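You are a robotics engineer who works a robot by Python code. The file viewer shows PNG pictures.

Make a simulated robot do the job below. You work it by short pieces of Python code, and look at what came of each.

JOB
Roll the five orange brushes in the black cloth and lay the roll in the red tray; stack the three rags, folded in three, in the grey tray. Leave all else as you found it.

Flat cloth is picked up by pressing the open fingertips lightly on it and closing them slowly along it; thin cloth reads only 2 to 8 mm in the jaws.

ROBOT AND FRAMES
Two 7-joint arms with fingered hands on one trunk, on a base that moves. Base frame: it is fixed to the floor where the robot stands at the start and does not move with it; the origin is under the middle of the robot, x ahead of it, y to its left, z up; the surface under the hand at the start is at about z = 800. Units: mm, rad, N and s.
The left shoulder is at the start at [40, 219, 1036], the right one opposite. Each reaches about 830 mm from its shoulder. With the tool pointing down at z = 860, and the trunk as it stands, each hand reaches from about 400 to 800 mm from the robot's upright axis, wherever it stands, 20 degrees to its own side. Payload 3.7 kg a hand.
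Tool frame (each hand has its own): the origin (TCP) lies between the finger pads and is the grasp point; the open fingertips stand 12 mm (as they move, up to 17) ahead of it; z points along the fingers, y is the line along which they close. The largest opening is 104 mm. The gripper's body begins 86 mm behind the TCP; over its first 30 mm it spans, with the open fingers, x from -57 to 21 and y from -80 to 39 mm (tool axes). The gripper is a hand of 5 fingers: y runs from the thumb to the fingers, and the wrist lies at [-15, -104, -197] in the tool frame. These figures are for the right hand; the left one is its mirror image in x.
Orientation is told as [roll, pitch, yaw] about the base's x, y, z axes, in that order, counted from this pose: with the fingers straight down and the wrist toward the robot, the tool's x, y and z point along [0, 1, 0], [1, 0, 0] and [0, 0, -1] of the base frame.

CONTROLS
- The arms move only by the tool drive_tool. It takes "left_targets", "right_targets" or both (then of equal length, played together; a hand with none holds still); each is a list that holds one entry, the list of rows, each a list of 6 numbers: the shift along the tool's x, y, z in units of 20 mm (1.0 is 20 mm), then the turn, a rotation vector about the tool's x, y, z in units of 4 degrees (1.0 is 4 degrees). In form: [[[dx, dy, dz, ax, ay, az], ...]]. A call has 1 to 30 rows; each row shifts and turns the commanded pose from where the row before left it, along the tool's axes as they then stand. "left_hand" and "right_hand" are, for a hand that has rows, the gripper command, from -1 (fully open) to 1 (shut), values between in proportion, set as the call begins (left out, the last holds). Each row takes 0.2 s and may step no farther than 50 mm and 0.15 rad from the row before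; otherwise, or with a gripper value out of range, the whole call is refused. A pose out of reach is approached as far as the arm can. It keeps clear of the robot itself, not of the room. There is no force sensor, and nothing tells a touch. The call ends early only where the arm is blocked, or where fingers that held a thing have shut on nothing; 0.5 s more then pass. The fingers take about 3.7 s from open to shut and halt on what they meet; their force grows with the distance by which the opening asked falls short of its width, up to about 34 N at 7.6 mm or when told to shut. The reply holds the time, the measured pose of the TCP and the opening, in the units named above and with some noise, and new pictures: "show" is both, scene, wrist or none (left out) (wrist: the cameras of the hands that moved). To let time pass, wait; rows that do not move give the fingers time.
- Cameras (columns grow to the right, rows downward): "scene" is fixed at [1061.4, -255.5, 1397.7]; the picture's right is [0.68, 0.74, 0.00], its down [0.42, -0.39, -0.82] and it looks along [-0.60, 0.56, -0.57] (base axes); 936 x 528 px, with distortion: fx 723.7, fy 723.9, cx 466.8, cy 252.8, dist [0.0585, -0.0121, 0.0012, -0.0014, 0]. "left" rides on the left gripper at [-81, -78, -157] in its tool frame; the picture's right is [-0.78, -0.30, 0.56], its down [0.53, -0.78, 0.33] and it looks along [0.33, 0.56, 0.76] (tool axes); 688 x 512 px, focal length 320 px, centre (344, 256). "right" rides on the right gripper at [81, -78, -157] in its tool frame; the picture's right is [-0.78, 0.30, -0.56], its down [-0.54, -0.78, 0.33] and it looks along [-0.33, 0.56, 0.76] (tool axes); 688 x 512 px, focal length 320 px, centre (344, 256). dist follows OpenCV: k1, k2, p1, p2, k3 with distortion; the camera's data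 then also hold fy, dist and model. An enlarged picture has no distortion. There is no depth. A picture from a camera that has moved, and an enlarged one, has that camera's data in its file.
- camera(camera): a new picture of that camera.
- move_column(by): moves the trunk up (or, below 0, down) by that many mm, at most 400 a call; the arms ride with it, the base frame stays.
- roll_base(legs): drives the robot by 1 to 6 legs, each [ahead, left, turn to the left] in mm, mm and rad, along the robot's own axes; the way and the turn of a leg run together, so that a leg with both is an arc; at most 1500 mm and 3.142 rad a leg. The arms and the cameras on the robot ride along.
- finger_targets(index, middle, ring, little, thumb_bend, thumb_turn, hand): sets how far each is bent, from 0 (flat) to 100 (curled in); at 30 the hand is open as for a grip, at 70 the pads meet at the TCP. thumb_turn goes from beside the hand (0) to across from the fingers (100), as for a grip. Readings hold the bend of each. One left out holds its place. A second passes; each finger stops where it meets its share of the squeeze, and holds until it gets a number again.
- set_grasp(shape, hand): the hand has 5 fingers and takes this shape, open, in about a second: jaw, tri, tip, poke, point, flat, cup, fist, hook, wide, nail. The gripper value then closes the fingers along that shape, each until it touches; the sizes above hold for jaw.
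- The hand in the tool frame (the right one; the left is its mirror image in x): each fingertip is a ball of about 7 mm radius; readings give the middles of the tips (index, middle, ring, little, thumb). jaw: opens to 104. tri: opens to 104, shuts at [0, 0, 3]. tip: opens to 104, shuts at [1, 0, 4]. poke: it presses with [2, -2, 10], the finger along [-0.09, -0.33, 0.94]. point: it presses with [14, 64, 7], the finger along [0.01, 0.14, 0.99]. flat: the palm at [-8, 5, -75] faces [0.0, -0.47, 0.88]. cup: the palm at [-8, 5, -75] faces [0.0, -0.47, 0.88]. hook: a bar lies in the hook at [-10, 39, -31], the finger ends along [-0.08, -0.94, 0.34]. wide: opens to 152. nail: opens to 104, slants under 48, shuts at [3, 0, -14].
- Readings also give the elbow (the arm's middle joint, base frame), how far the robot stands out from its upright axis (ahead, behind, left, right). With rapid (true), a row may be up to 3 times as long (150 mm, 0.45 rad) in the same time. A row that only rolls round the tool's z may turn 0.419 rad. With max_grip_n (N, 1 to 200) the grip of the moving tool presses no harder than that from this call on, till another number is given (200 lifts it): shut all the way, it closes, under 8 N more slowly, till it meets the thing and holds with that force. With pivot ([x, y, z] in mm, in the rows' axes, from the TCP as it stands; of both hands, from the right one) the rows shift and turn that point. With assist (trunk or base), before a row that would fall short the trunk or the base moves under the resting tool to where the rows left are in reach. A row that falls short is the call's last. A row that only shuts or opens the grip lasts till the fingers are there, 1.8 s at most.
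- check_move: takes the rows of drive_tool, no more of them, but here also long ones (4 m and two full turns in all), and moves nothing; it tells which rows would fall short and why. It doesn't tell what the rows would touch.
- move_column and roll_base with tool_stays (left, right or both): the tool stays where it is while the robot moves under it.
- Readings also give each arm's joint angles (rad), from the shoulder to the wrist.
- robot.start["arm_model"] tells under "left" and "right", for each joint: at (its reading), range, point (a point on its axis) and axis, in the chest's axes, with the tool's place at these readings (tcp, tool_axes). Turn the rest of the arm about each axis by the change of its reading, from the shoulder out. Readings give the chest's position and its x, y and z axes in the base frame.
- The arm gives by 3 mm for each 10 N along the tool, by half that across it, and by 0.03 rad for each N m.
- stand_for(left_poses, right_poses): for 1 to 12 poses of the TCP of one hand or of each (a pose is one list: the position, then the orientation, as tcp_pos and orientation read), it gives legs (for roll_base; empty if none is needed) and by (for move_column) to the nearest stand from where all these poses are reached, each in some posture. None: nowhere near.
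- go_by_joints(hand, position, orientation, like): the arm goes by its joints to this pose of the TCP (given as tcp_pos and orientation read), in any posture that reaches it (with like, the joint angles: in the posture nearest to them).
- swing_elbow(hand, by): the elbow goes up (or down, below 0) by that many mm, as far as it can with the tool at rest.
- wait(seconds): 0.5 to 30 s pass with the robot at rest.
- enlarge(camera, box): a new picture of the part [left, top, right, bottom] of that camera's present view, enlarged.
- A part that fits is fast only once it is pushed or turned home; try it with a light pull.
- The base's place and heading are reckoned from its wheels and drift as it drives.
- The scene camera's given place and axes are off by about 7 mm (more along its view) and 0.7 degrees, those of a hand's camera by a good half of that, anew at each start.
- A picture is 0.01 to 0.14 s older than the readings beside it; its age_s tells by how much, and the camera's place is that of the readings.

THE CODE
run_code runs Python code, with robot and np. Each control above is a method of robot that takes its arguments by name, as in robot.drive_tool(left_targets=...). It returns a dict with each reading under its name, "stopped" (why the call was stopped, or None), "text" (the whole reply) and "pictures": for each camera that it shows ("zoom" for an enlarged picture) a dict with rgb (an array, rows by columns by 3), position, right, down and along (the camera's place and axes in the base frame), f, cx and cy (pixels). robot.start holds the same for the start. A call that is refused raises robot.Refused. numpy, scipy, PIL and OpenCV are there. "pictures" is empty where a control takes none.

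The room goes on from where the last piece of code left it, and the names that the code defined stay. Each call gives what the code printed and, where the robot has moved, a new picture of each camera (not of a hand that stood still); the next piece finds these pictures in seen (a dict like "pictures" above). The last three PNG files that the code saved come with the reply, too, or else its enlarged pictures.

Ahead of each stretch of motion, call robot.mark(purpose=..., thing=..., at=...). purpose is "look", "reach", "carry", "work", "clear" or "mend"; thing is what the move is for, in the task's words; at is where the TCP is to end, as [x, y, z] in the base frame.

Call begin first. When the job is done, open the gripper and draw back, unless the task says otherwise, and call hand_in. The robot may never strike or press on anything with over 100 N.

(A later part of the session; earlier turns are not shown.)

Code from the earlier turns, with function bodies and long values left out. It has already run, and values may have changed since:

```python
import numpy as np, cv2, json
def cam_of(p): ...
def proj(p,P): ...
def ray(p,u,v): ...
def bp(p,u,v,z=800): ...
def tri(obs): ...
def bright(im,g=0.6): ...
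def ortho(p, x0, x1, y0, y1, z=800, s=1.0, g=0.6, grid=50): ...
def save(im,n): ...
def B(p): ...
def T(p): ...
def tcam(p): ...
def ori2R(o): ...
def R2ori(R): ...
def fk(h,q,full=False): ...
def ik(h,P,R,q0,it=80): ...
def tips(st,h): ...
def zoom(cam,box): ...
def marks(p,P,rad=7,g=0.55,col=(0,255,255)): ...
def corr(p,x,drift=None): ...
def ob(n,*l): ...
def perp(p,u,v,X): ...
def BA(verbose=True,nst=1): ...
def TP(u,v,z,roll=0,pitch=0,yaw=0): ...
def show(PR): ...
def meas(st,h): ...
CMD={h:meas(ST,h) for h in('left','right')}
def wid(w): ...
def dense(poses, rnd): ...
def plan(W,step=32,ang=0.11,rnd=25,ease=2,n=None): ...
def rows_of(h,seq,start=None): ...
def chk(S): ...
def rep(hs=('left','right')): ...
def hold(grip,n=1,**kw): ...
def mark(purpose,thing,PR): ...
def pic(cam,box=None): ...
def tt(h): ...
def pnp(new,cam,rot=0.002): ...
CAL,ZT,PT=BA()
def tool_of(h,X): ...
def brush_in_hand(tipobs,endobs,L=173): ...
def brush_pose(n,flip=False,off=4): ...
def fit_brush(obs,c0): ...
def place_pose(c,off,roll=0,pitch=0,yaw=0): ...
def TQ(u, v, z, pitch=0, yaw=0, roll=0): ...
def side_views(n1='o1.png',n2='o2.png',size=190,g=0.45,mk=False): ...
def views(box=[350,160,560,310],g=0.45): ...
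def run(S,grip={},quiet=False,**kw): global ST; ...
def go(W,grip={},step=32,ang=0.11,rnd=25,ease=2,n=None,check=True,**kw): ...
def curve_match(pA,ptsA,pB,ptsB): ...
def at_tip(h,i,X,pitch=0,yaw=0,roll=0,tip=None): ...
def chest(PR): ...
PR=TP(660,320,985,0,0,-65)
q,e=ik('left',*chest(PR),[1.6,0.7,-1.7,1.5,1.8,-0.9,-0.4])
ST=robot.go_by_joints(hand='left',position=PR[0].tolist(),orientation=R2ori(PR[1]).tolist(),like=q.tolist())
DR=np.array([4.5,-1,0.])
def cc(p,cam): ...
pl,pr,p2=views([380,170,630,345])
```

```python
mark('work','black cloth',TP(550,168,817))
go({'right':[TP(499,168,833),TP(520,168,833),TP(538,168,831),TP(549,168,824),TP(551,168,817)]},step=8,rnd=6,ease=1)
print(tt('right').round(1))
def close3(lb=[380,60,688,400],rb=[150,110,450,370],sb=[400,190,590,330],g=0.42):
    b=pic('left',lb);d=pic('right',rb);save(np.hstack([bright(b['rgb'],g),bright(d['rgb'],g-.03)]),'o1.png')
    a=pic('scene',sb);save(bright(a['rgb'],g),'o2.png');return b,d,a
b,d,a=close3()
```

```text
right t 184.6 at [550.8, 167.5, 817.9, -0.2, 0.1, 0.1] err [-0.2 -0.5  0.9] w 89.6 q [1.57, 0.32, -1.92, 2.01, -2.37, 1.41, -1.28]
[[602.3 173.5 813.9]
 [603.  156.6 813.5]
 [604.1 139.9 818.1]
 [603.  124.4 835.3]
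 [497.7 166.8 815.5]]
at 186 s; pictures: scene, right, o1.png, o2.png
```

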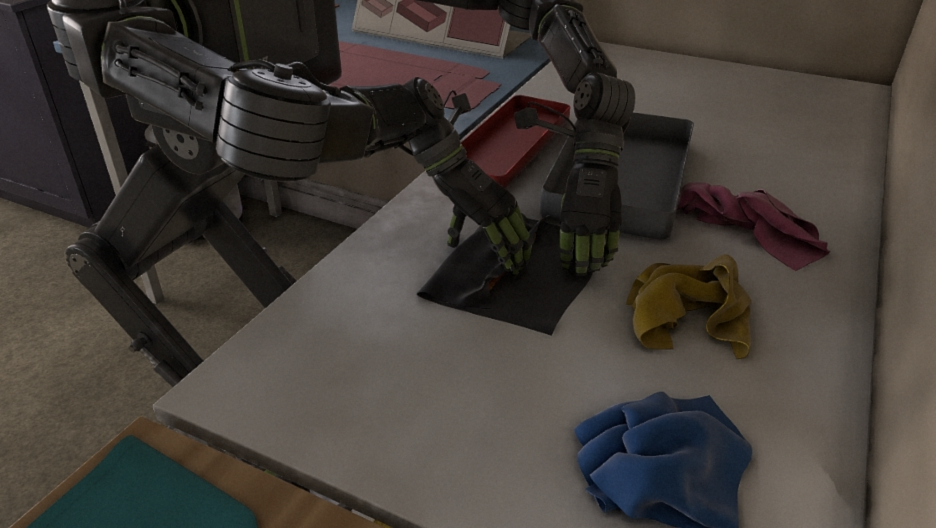

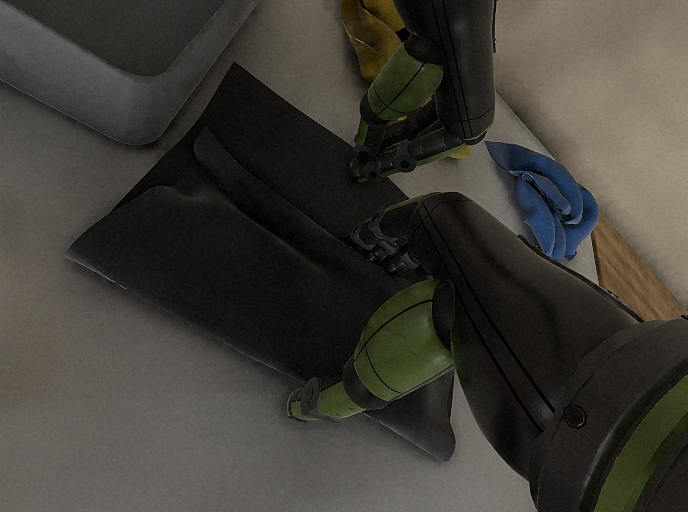

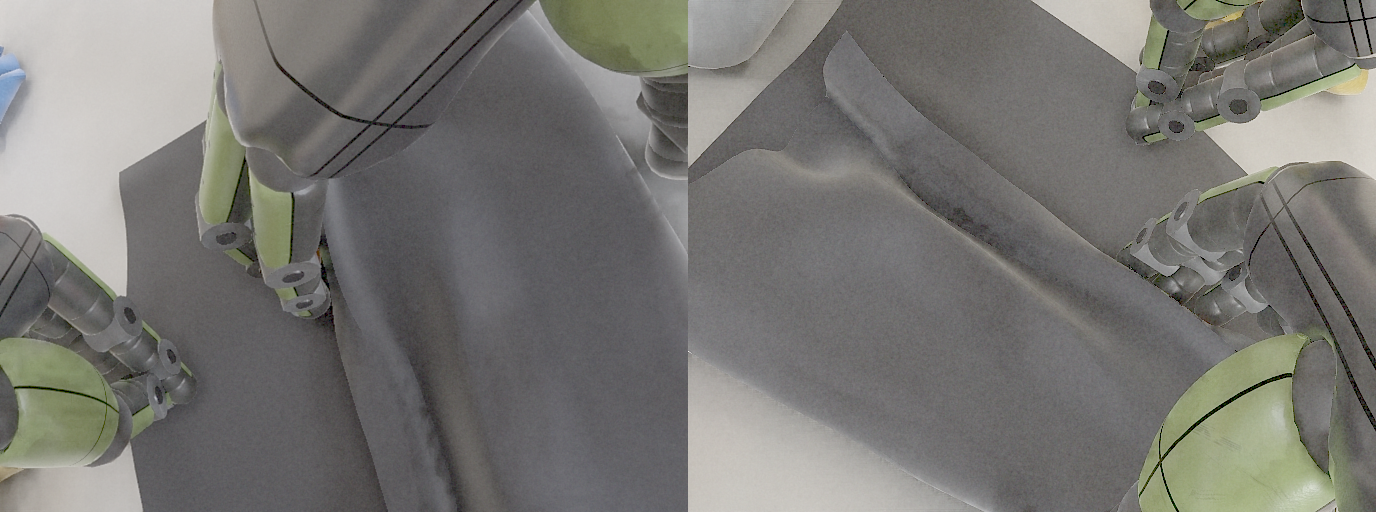

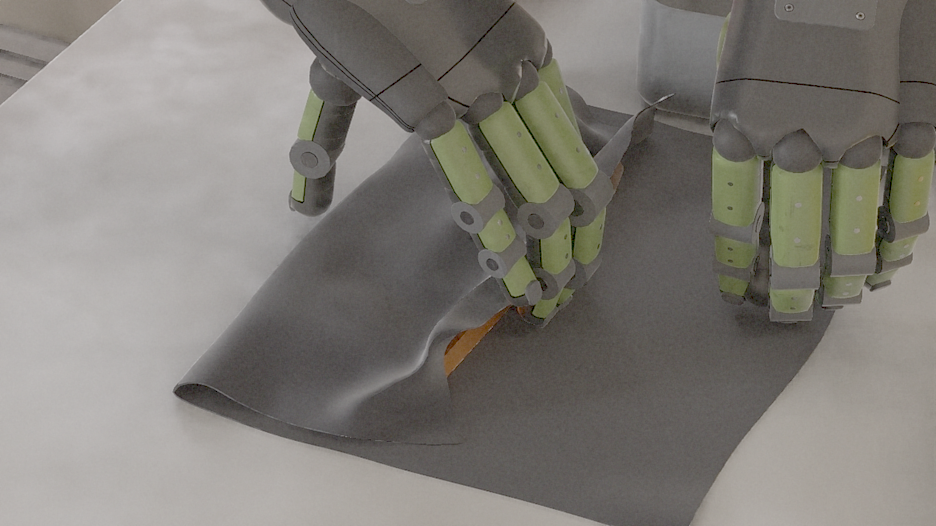

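```python
go({'right':[TP(549,168,815),TP(531,168,815)]},{'right':76},step=5,rnd=3,ease=0)
print(tt('right').round(1))
b,d,a=close3()
```

```text
right t 189.7 at [531.5, 167.9, 816.2, -0.2, 0.0, 0.1] err [ 0.5 -0.1  1.2] w 47.1 q [1.56, 0.31, -1.92, 2.07, -2.39, 1.45, -1.22]
[[563.2 174.4 812. ]
 [564.3 156.9 812.1]
 [561.2 140.  816.2]
 [561.5 125.3 828.2]
 [503.5 168.7 812.9]]
at 191 s; pictures: scene, right, o1.png, o2.png
```

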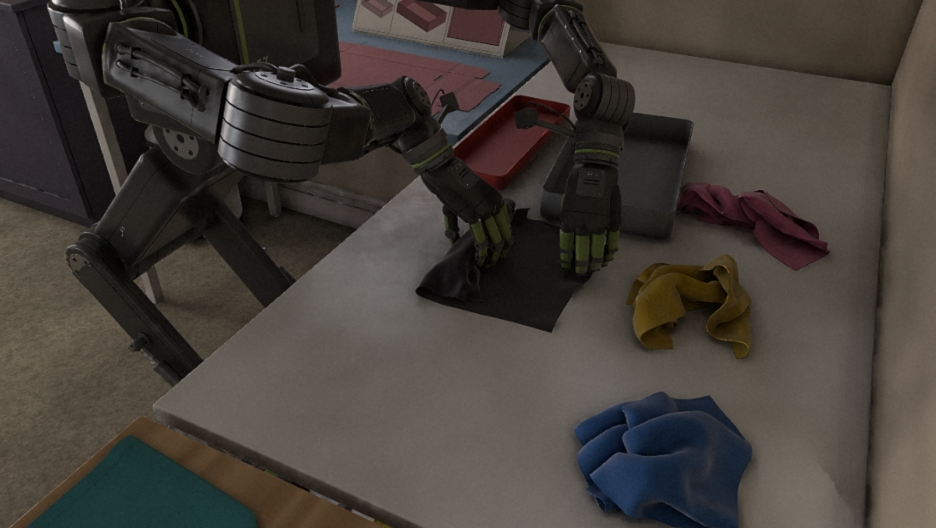

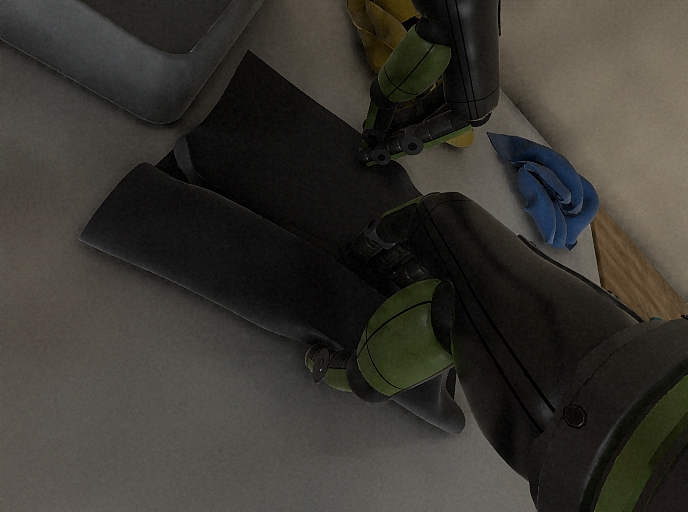

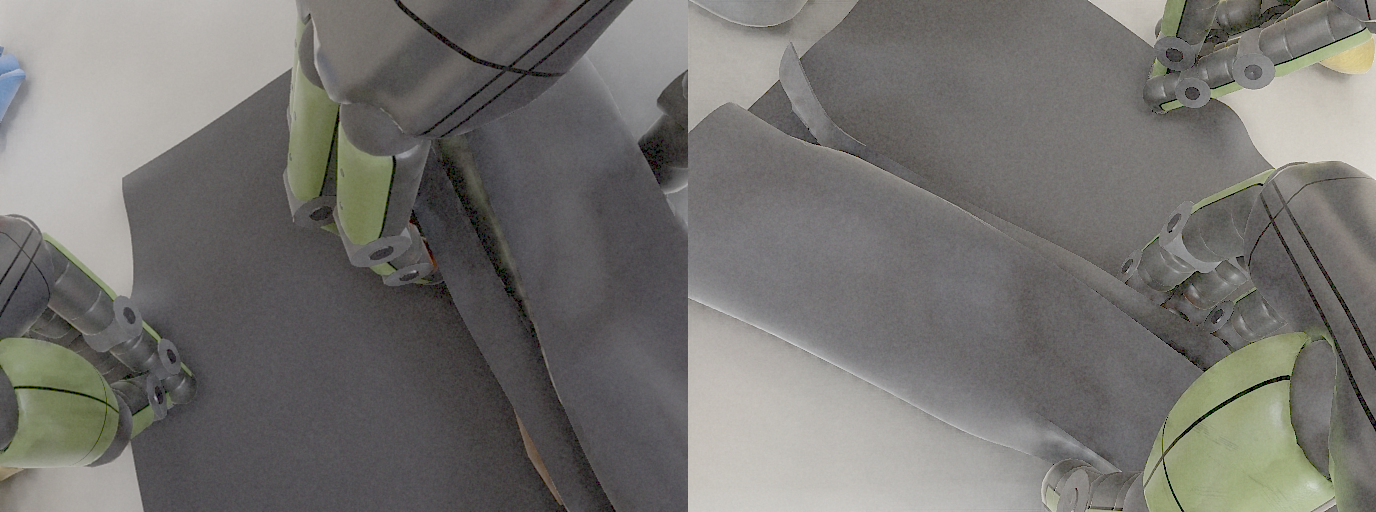

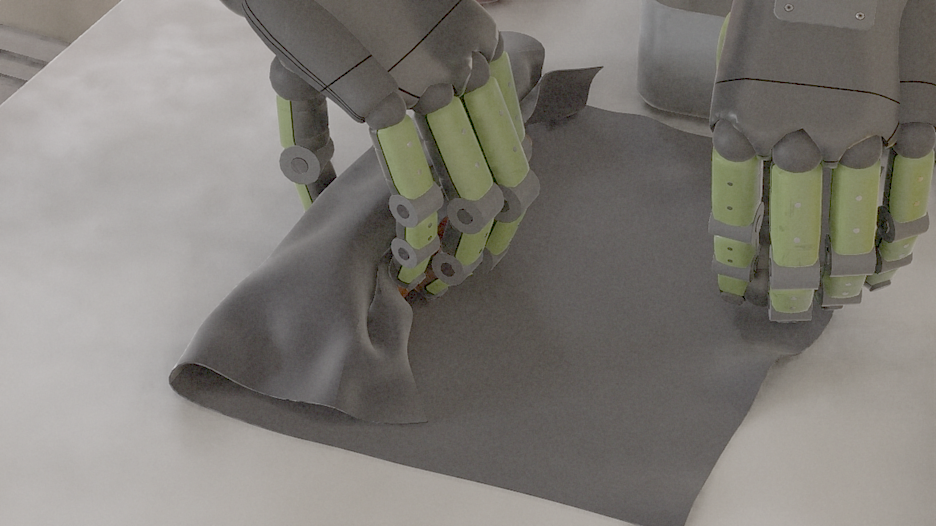

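```python
go({'right':[TP(517,168,815.3)]},{'right':52},step=4,ease=0,max_grip_n=3)
print(tt('right').round(1))
b,d,a=close3(lb=[420,60,688,420],rb=[60,110,470,440])
```

```text
right t 194.5 at [517.5, 167.8, 816.5, -0.2, 0.0, 0.1] err [ 0.5 -0.2  1.2] w 51.1 q [1.55, 0.31, -1.92, 2.11, -2.4, 1.49, -1.19]
[[550.5 173.9 812.6]
 [550.  157.  812.7]
 [550.9 140.1 816.3]
 [553.9 124.8 828.8]
 [483.5 168.3 813.6]]
at 196 s; pictures: scene, right, o1.png, o2.png
```

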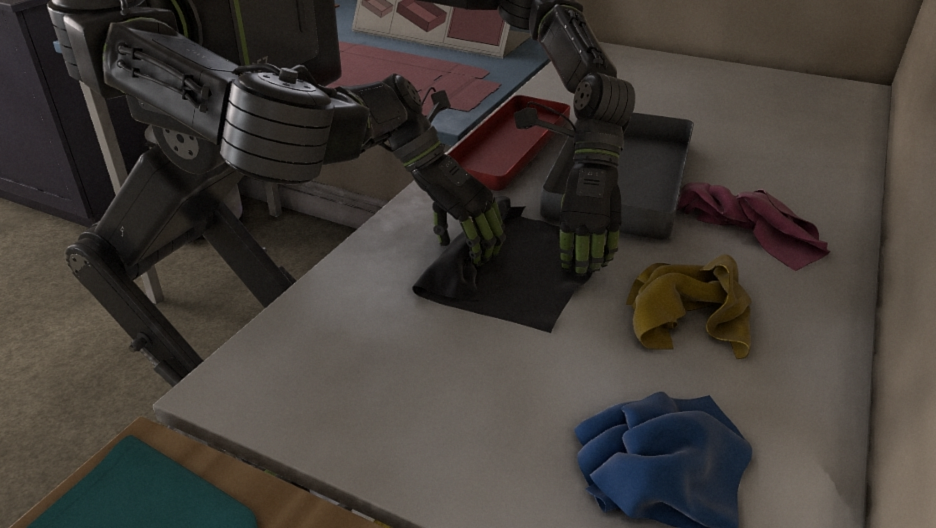

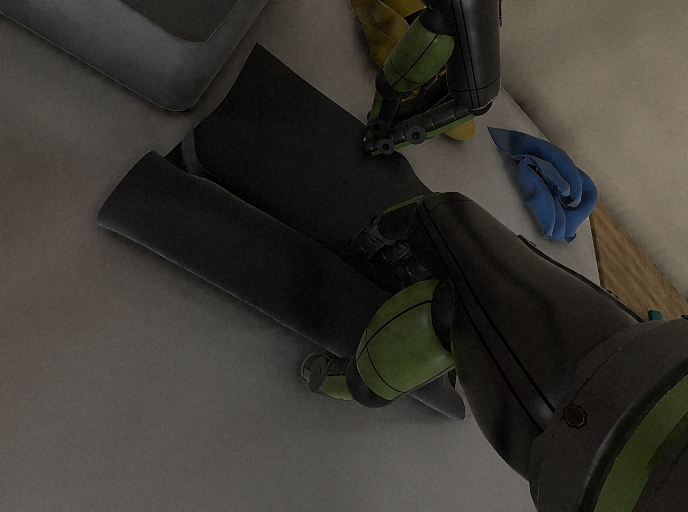

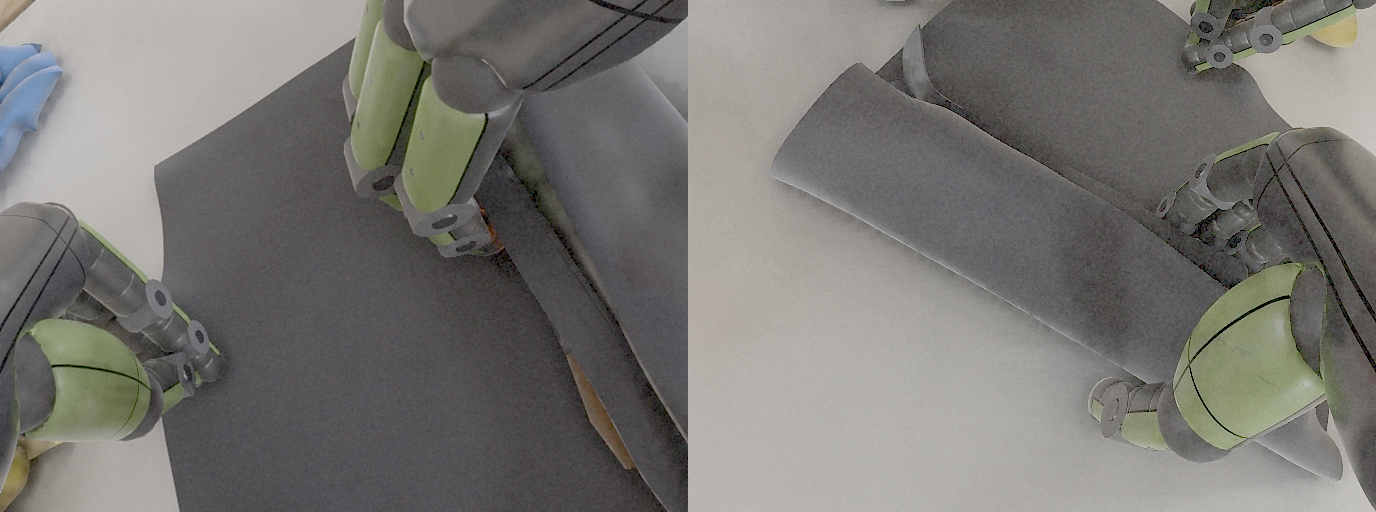

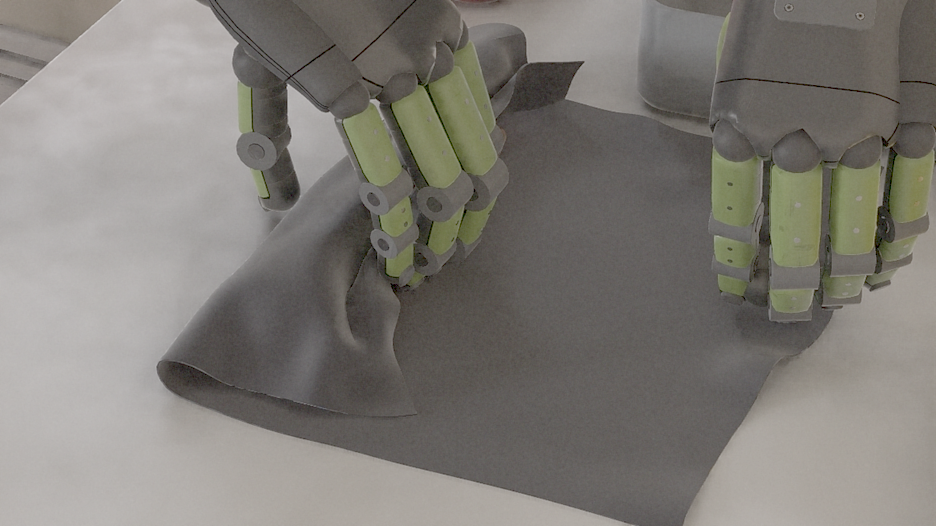

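```python
go({'right':[TP(509,168,815.3)]},{'right':46},step=4,ease=0,max_grip_n=3)
print(tt('right').round(1))
b,d,a=close3(lb=[420,60,688,480],rb=[60,110,470,440])
save(np.hstack([ortho(q,460,600,20,320,z=815,s=2.2,g=0.4,grid=20) for q in(pic('left'),d)]),'o3.png')
```

```text
right t 199.6 at [509.2, 168.2, 816.5, -0.2, 0.0, 0.1] err [0.2 0.2 1.2] w 45.0 q [1.55, 0.3, -1.93, 2.13, -2.4, 1.51, -1.17]
[[539.2 173.9 813. ]
 [539.  157.1 812.9]
 [539.4 140.2 816.8]
 [541.6 126.7 828.6]
 [478.3 167.8 813.7]]
at 202 s; pictures: scene, right, o1.png, o2.png, o3.png
```

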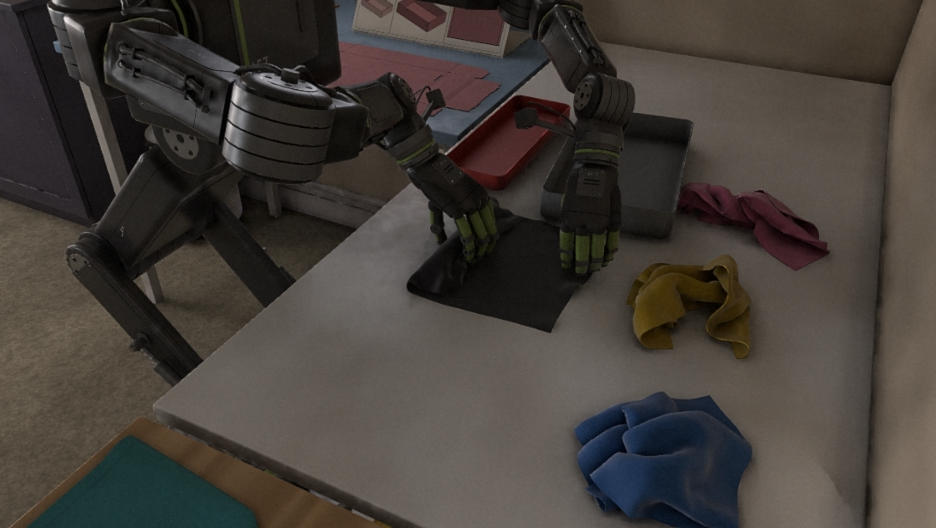

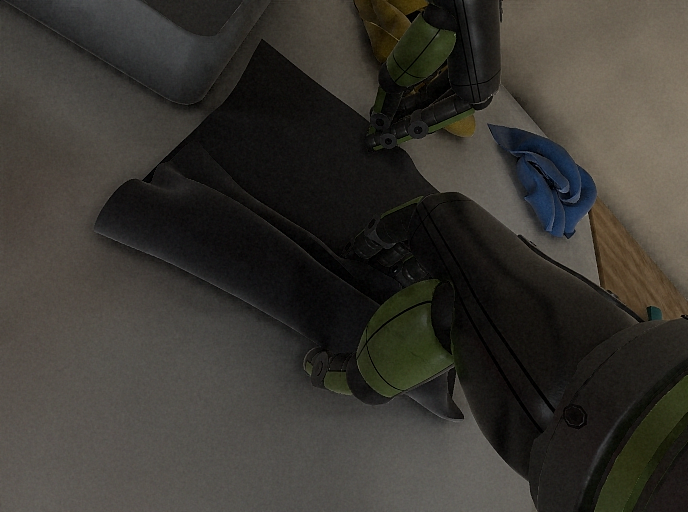

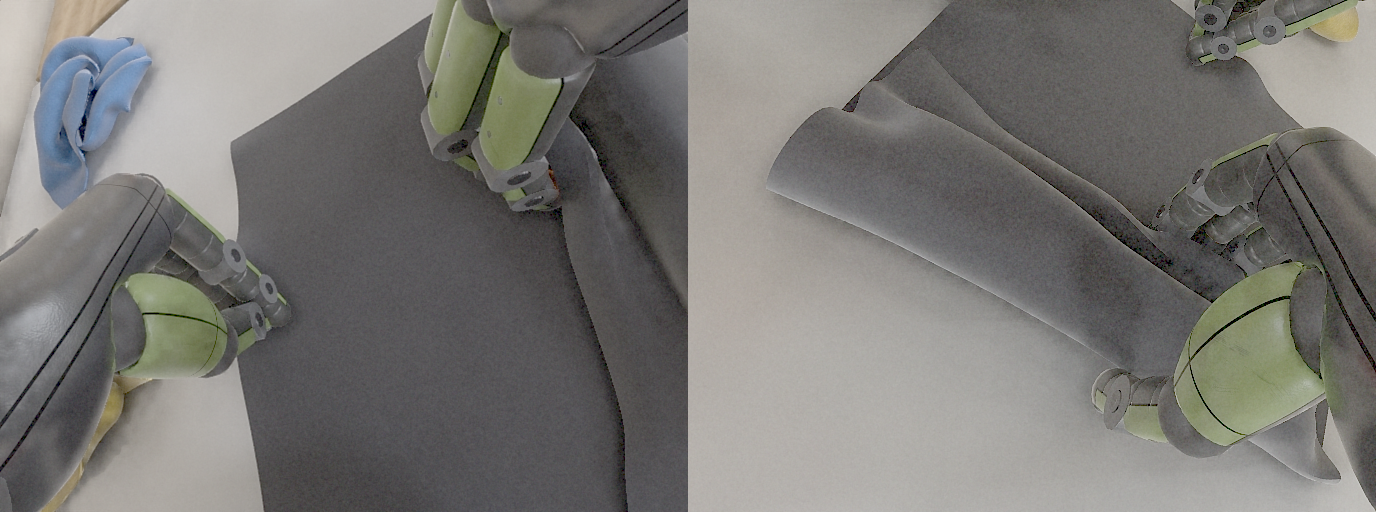

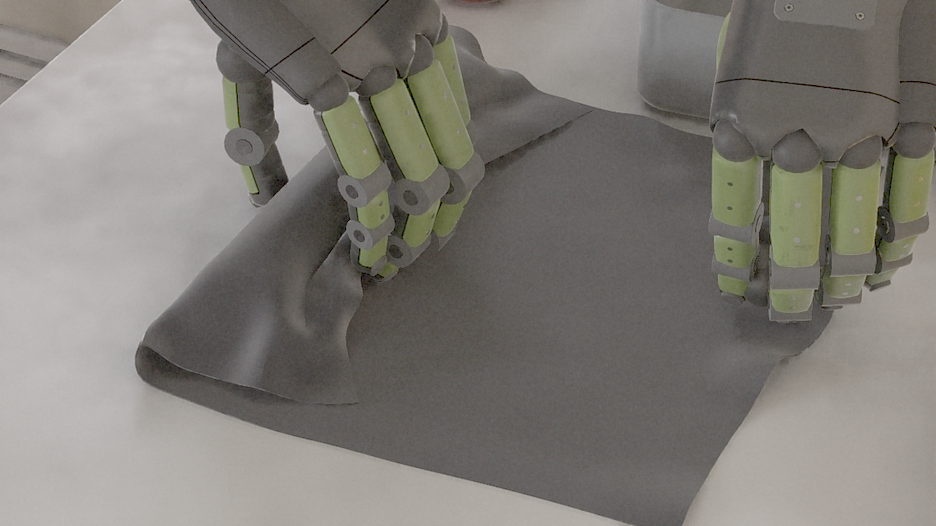

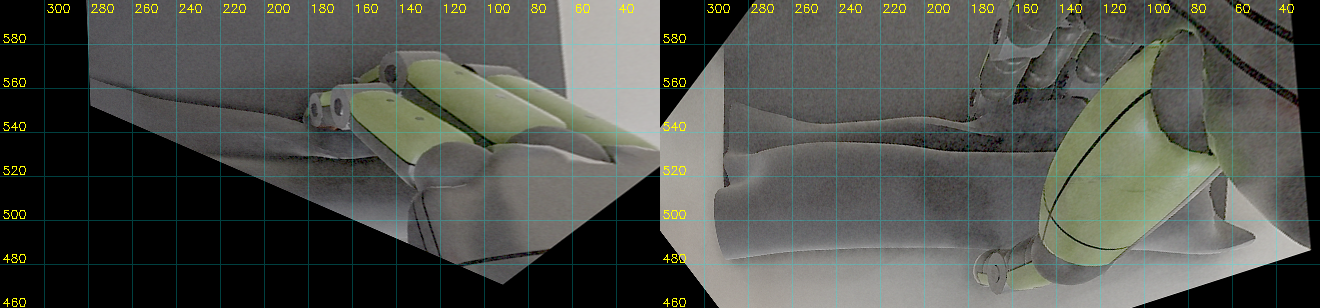

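```python
go({'right':[TP(497,168,815.3)]},step=4,ease=0)
print(tt('right').round(1))
b,d,a=close3(lb=[420,60,688,480],rb=[60,110,470,440])
go({'right':[TP(503,168,817,0,-3,0),TP(505,168,824,0,-14,0)]},{'right':62},step=4,ang=0.06,ease=0,rnd=3)
print(tt('right').round(1))
b=pic('left',[420,40,688,480]);d=pic('right',[60,110,470,440]);a=pic('scene',[400,190,590,330])
save(np.hstack([bright(b['rgb'],.42),bright(d['rgb'],.39)]),'o2.png');save(bright(a['rgb'],.42),'o3.png')
```

```text
right t 205.1 at [497.1, 168.3, 816.0, -0.2, -0.1, 0.2] err [0.1 0.3 0.7] w 45.3 q [1.54, 0.29, -1.93, 2.17, -2.41, 1.54, -1.13]
[[527.1 174.1 812.5]
 [526.9 157.3 812.5]
 [527.4 140.4 816.4]
 [529.7 126.6 827.6]
 [466.3 167.9 813.1]]
right t 208.3 at [504.9, 168.0, 824.9, 0.2, -13.8, 0.1] err [-0.1  0.   0.9] w 62.3 q [1.53, 0.23, -2.03, 2.24, -2.66, 1.71, -0.99]
[[543.  173.7 830.7]
 [542.4 157.7 830.3]
 [541.9 139.6 833.5]
 [539.5 126.4 844.4]
 [467.6 168.  812.9]]
at 209 s; pictures: scene, right, o1.png, o2.png, o3.png
```

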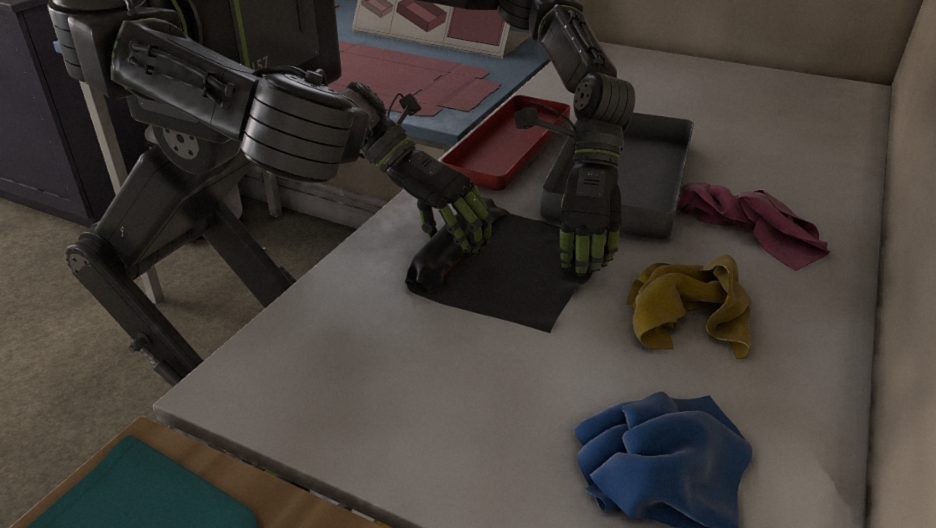

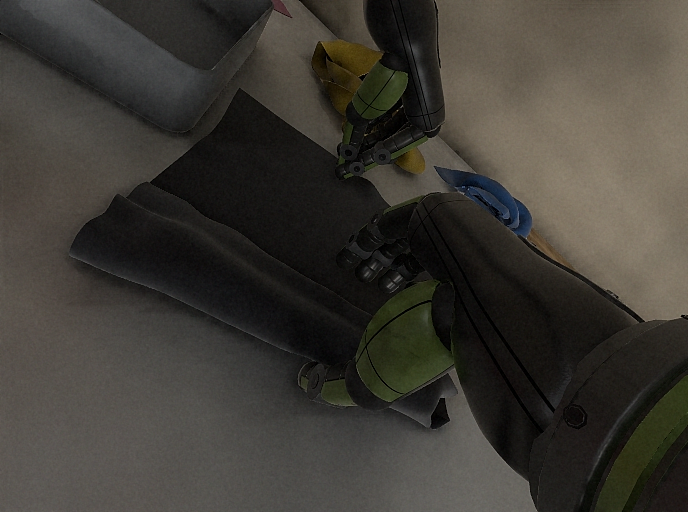

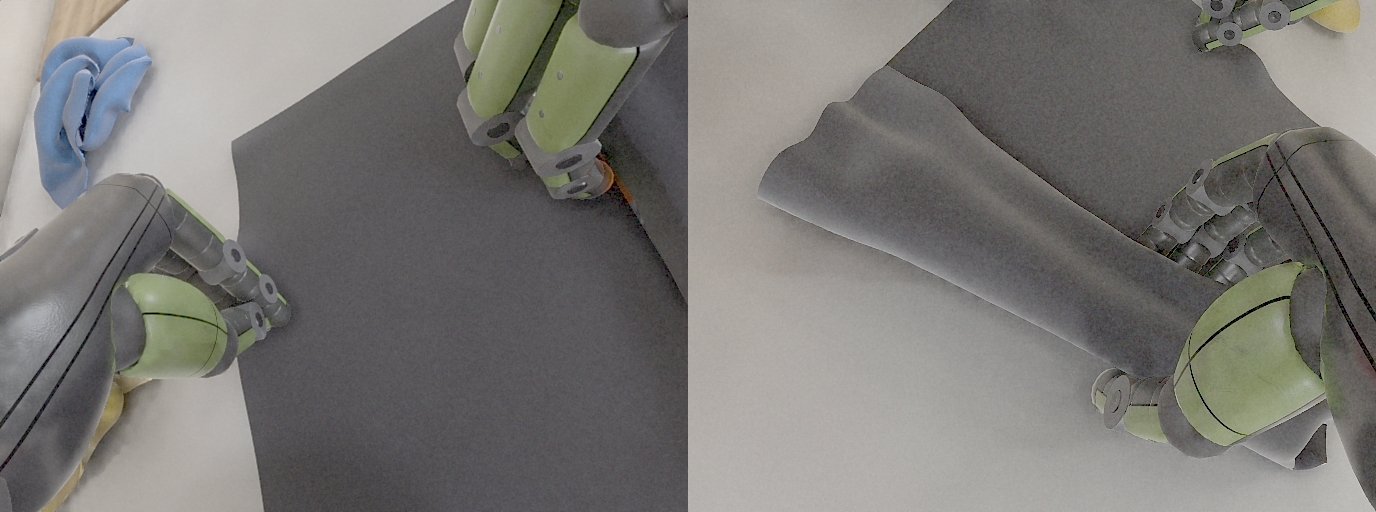

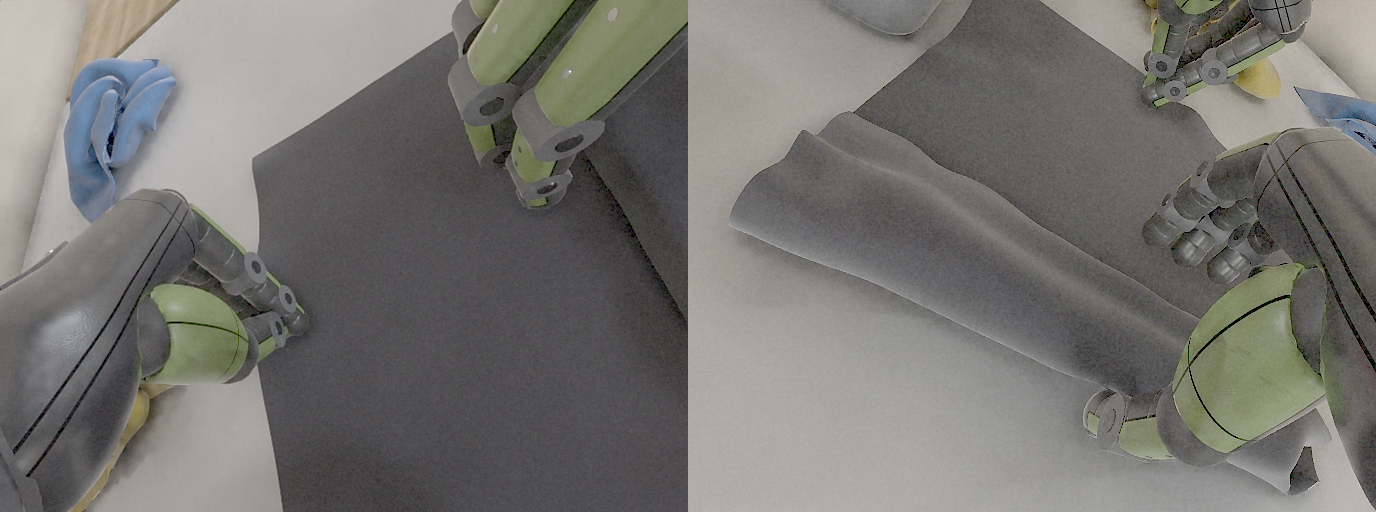

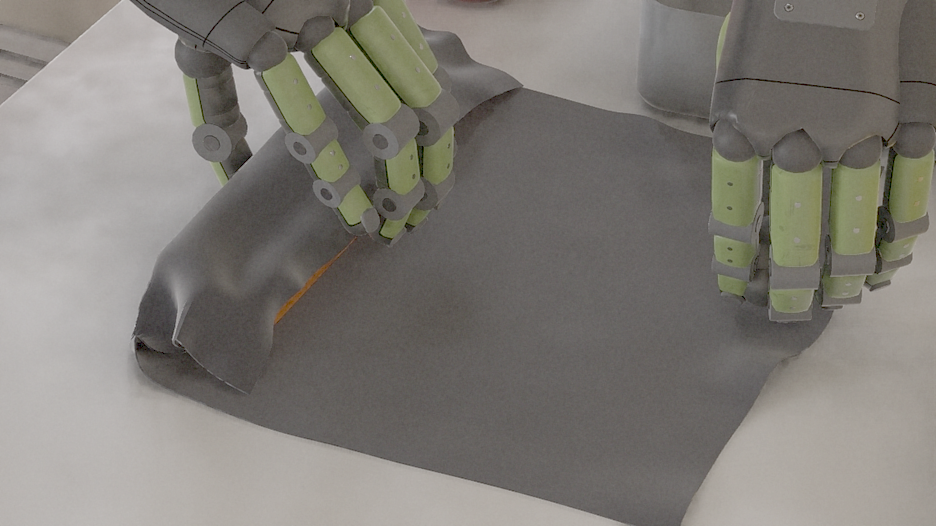

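```python
print('edge');E=curve_match(a,[(280,310),(320,270),(350,240),(462,120),(490,98)],d,[(168,112),(215,135),(255,168),(310,190),(370,235),(430,272),(510,318),(560,350),(640,400)])
print('edge L/R');E=curve_match(b,[(590,160),(630,220),(680,300)],d,[(168,112),(215,135),(255,168),(310,190),(370,235),(430,272),(510,318)])
print('brush',bp(a,285,315,808.4).round(1),bp(a,330,265,808.4).round(1))
print('rear',[bp(d,u,v,810).round(1).tolist() for u,v in [(42,222),(180,285),(300,342),(400,388),(600,490)]])
print('left corner',tri([(a,522,88),(d,168,112)]))
print('tail',[bp(b,254,158,802).round(1).tolist(),bp(d,283,0,802).round(1).tolist()])
```

```text
edge
[526.   90.2 815.9] [0.3, 0.3]
[526.6 119.  815.7] [0.1, 0.1]
[527.  142.2 815. ] [0.2, 0.2]
[527.5 239.  814.7] [0.0, 0.0]
[527.5 266.  810.4] [0.0, 0.0]
edge L/R
[528.3 161.  812.4] [0.1, 0.1]
[527.1 188.1 812.3] [0.0, 0.0]
[526.9 217.7 813.3] [0.2, 0.2]
brush [523.9  97.1 808.4] [523.6 132.8 808.4]
rear [[469.3, 291.7, 810.0], [471.4, 254.6, 810.0], [473.0, 215.4, 810.0], [475.0, 176.6, 810.0], [476.3, 74.7, 810.0]]
left corner (array([531.35541237, 292.94130196, 803.24121741]), [1.8, 1.8])
tail [[693.3, 59.3, 802.0], [645.2, 300.2, 802.0]]
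at 209 s; pictures: none, as the robot has not moved
```

```python
mark('work','black cloth',TP(496,168,821))
go({'left':[TP(670,192,826,0,0,-80),TP(674,200,826,0,0,-108),TP(674,200,813,0,0,-110)],'right':[TP(503,168,823.5,0,-13,0),TP(499,168,822,0,-11,0),TP(496,168,821,0,-10,0)]},{'right':36},step=10,ang=0.1,rnd=6,ease=1,max_grip_n=4)
print(tt('right').round(1))
b,d,a=close3(lb=[400,0,688,400],rb=[60,110,470,440])
```

```text
left t 212.3 at [673.3, 198.5, 816.1, 0.3, -0.1, -110.1] err [-0.7 -1.5  3.1] w 0.0 q [1.37, 0.19, -1.51, 0.77, 2.06, -1.32, -1.46]
right t 212.3 at [496.4, 168.0, 824.3, -0.1, -10.5, -0.0] err [ 0.4 -0.   3.3] w 35.0 q [1.53, 0.24, -2.0, 2.24, -2.6, 1.69, -1.01]
[[519.4 174.  824.4]
 [521.3 157.6 824.8]
 [514.5 139.6 827.5]
 [513.7 124.2 839.8]
 [471.2 168.3 817.4]]
at 214 s; pictures: scene, right, left, o1.png, o2.png
```

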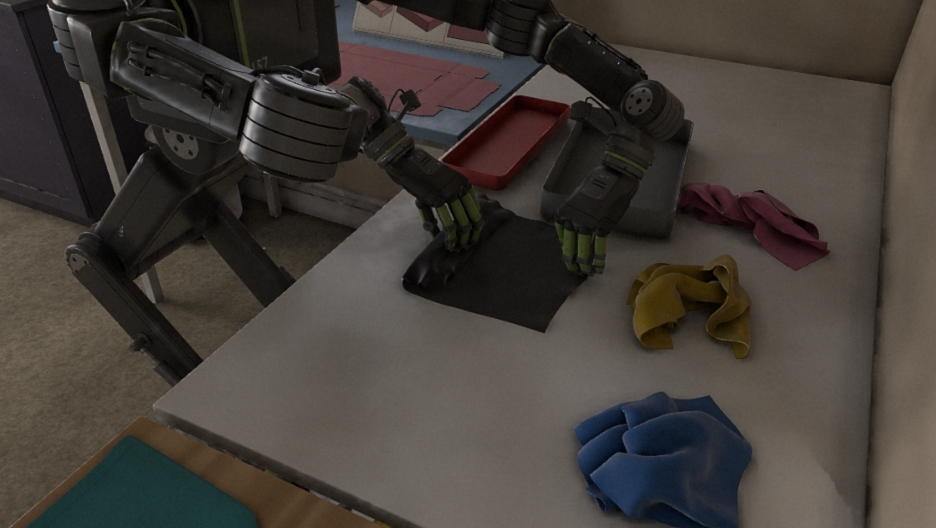

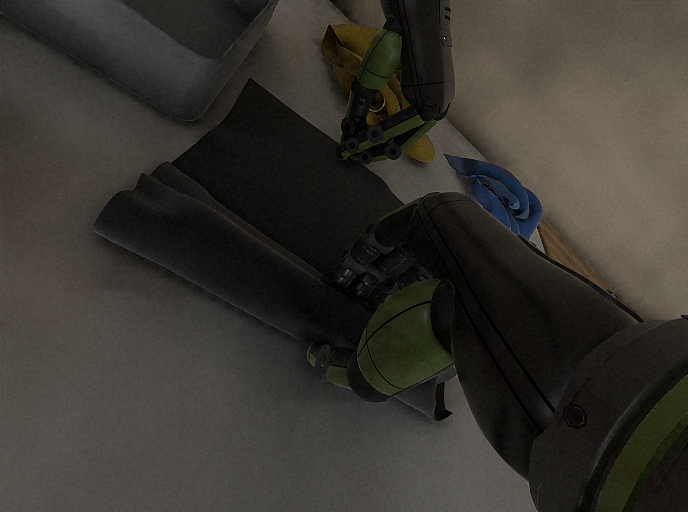

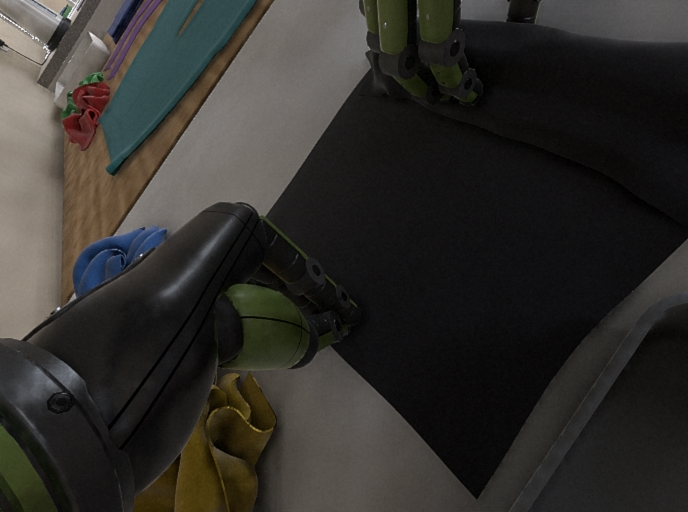

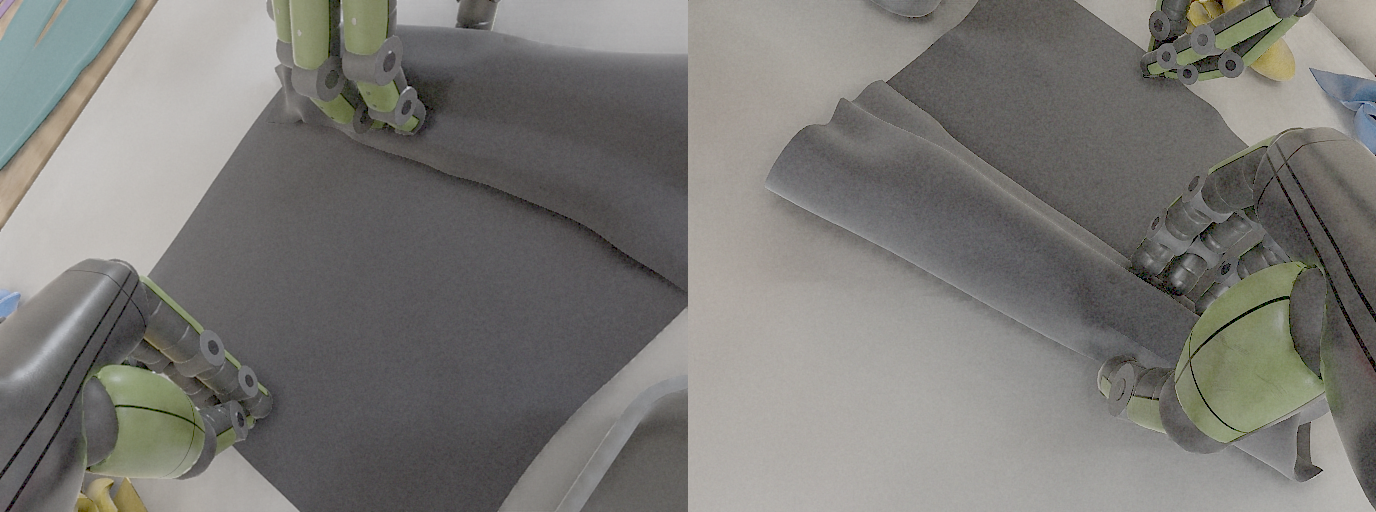

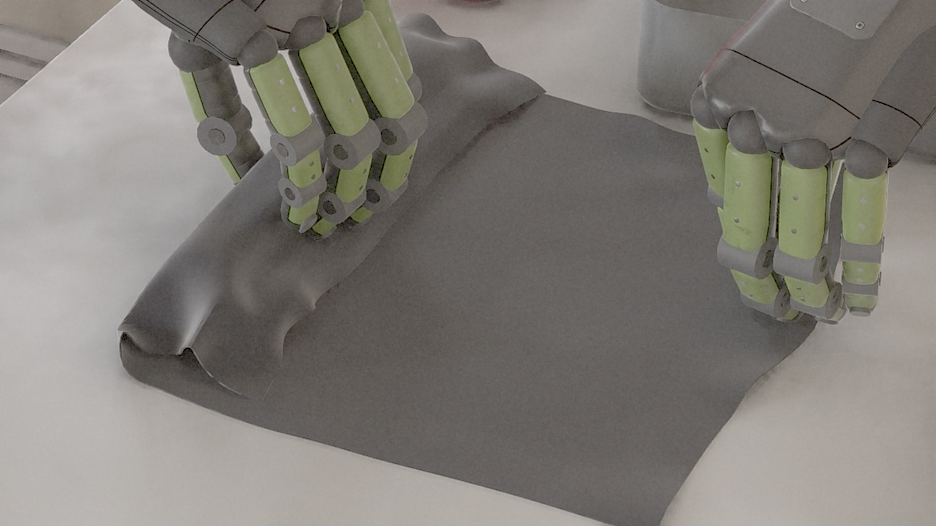

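```python
def arc(u,z,p0,piv,angs,v=168,yaw=0,du=0):
    out=[]
    for t in angs:
        c,s=np.cos(np.radians(t)),np.sin(np.radians(t));x,y=u-piv[0],z-piv[1]
        out.append(TQ(piv[0]+x*c+y*s+du*t/angs[-1],v,piv[1]-x*s+y*c,p0+t,yaw))
    return out
mark('work','black cloth',TP(520,168,837))
A1=arc(496,822.5,-10,(523,803),[7,14,21,28,35,42,49,56]);print([show(x) for x in A1])
go({'right':A1[:4]},step=8,ang=0.07,rnd=2,ease=1)
print(tt('right').round(1))
b,d,a=close3(lb=[340,0,688,300],rb=[60,110,470,440])
```

```text
[[498.6, 168.0, 825.6, -0.0, -3.0, -0.0], [501.5, 168.0, 828.5, -0.0, 4.0, -0.0], [504.8, 168.0, 830.9, -0.0, 11.0, -0.0], [508.3, 168.0, 832.9, 0.0, 18.0, -0.0], [512.1, 168.0, 834.5, 0.0, 25.0, 0.0], [516.0, 168.0, 835.6, -0.0, 32.0, -0.0], [520.0, 168.0, 836.2, -0.0, 39.0, -0.0], [524.1, 168.0, 836.3, 0.0, 46.0, 0.0]]
right t 216.5 at [508.1, 168.4, 834.4, -0.0, 18.2, 0.2] err [-0.2  0.4  1.5] w 34.1 q [1.58, 0.35, -1.79, 1.96, -1.98, 1.39, -1.46]
[[529.1 174.2 823.4]
 [530.3 158.2 822.8]
 [531.4 140.3 827. ]
 [536.6 126.7 837.4]
 [482.7 168.6 840.4]]
at 218 s; pictures: scene, right, o1.png, o2.png
```

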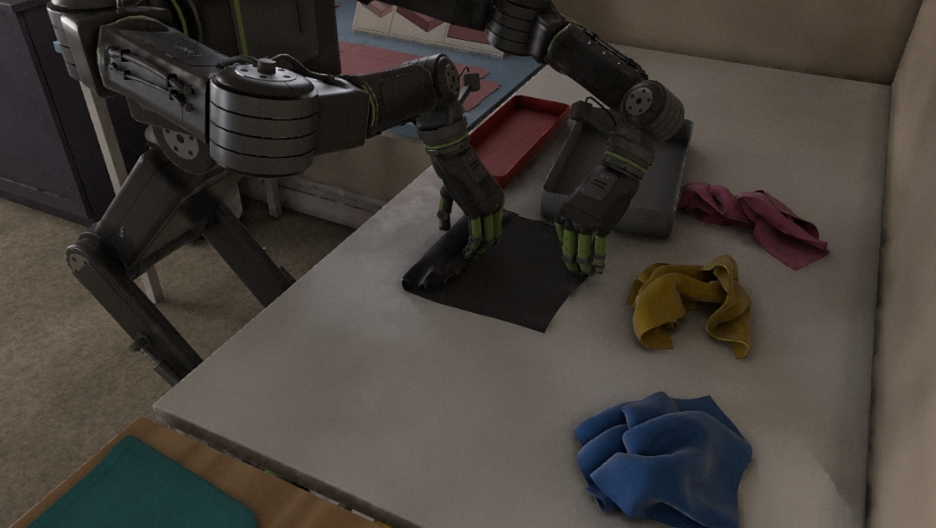

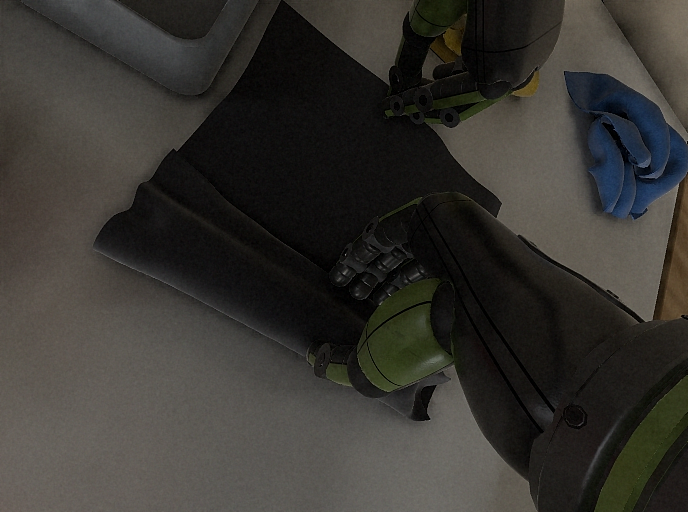

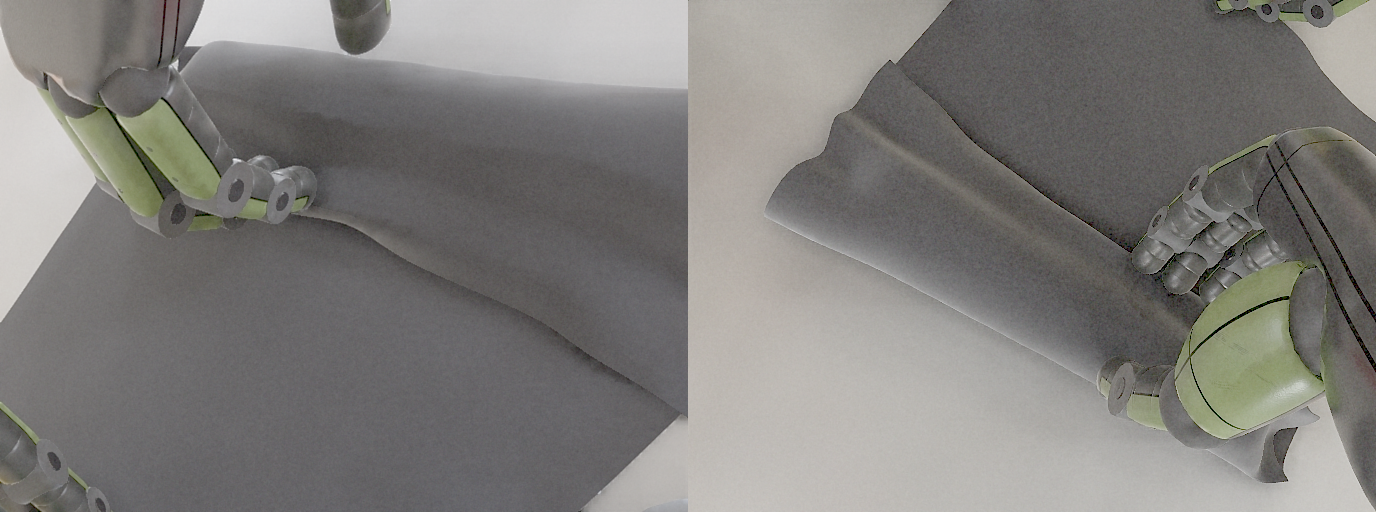

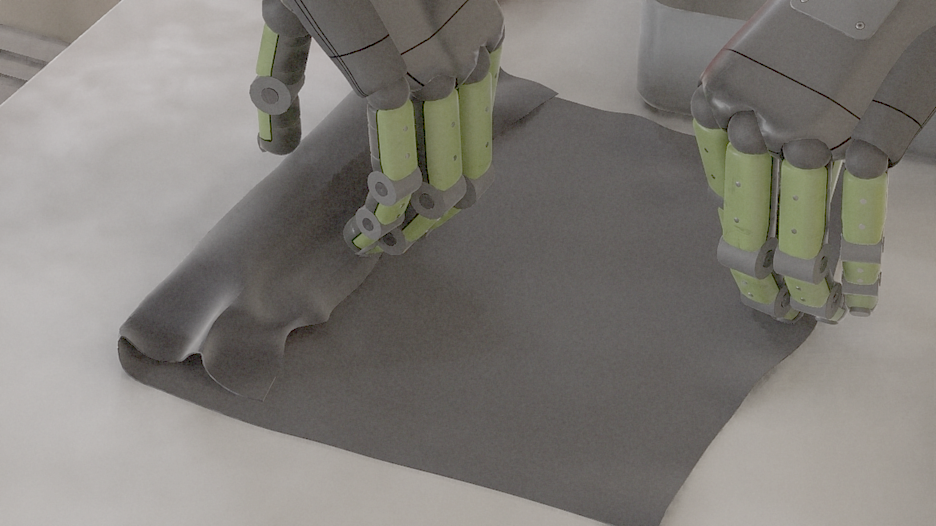

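```python
mark('mend','black cloth',TP(500,168,815))
go({'right':[TP(503,168,836,0,10,0),TP(500,168,830,0,0,0)]},{'right':62},step=5,ang=0.07,rnd=3,ease=0)
print(tt('right').round(1))
b=pic('left',[340,0,688,300]);d=pic('right',[60,110,470,440]);a=pic('scene',[400,190,590,330])
save(np.hstack([bright(b['rgb'],.42),bright(d['rgb'],.39)]),'o3.png')
go({'right':[TP(500,168,815,0,0,0)]},step=5,ease=0)
print(tt('right').round(1))
b,d,a=close3(lb=[340,0,688,300],rb=[60,110,470,440])
```

```text
right t 220.1 at [500.2, 167.2, 830.9, -0.1, 0.1, -0.1] err [ 0.2 -0.8  0.9] w 63.2 q [1.59, 0.3, -1.92, 2.18, -2.36, 1.53, -1.14]
[[536.9 173.  827.1]
 [538.  155.8 826.1]
 [538.5 139.2 830.8]
 [541.2 124.6 842.7]
 [461.2 167.5 828.3]]
right t 223.2 at [499.9, 168.5, 816.1, 0.0, 0.2, -0.1] err [-0.1  0.5  1.1] w 63.2 q [1.56, 0.29, -1.94, 2.16, -2.4, 1.52, -1.13]
[[536.6 174.3 812.3]
 [537.7 157.1 811.3]
 [538.2 140.5 815.9]
 [540.9 125.8 827.8]
 [460.9 168.8 813.5]]
at 225 s; pictures: scene, right, o3.png, o1.png, o2.png
```

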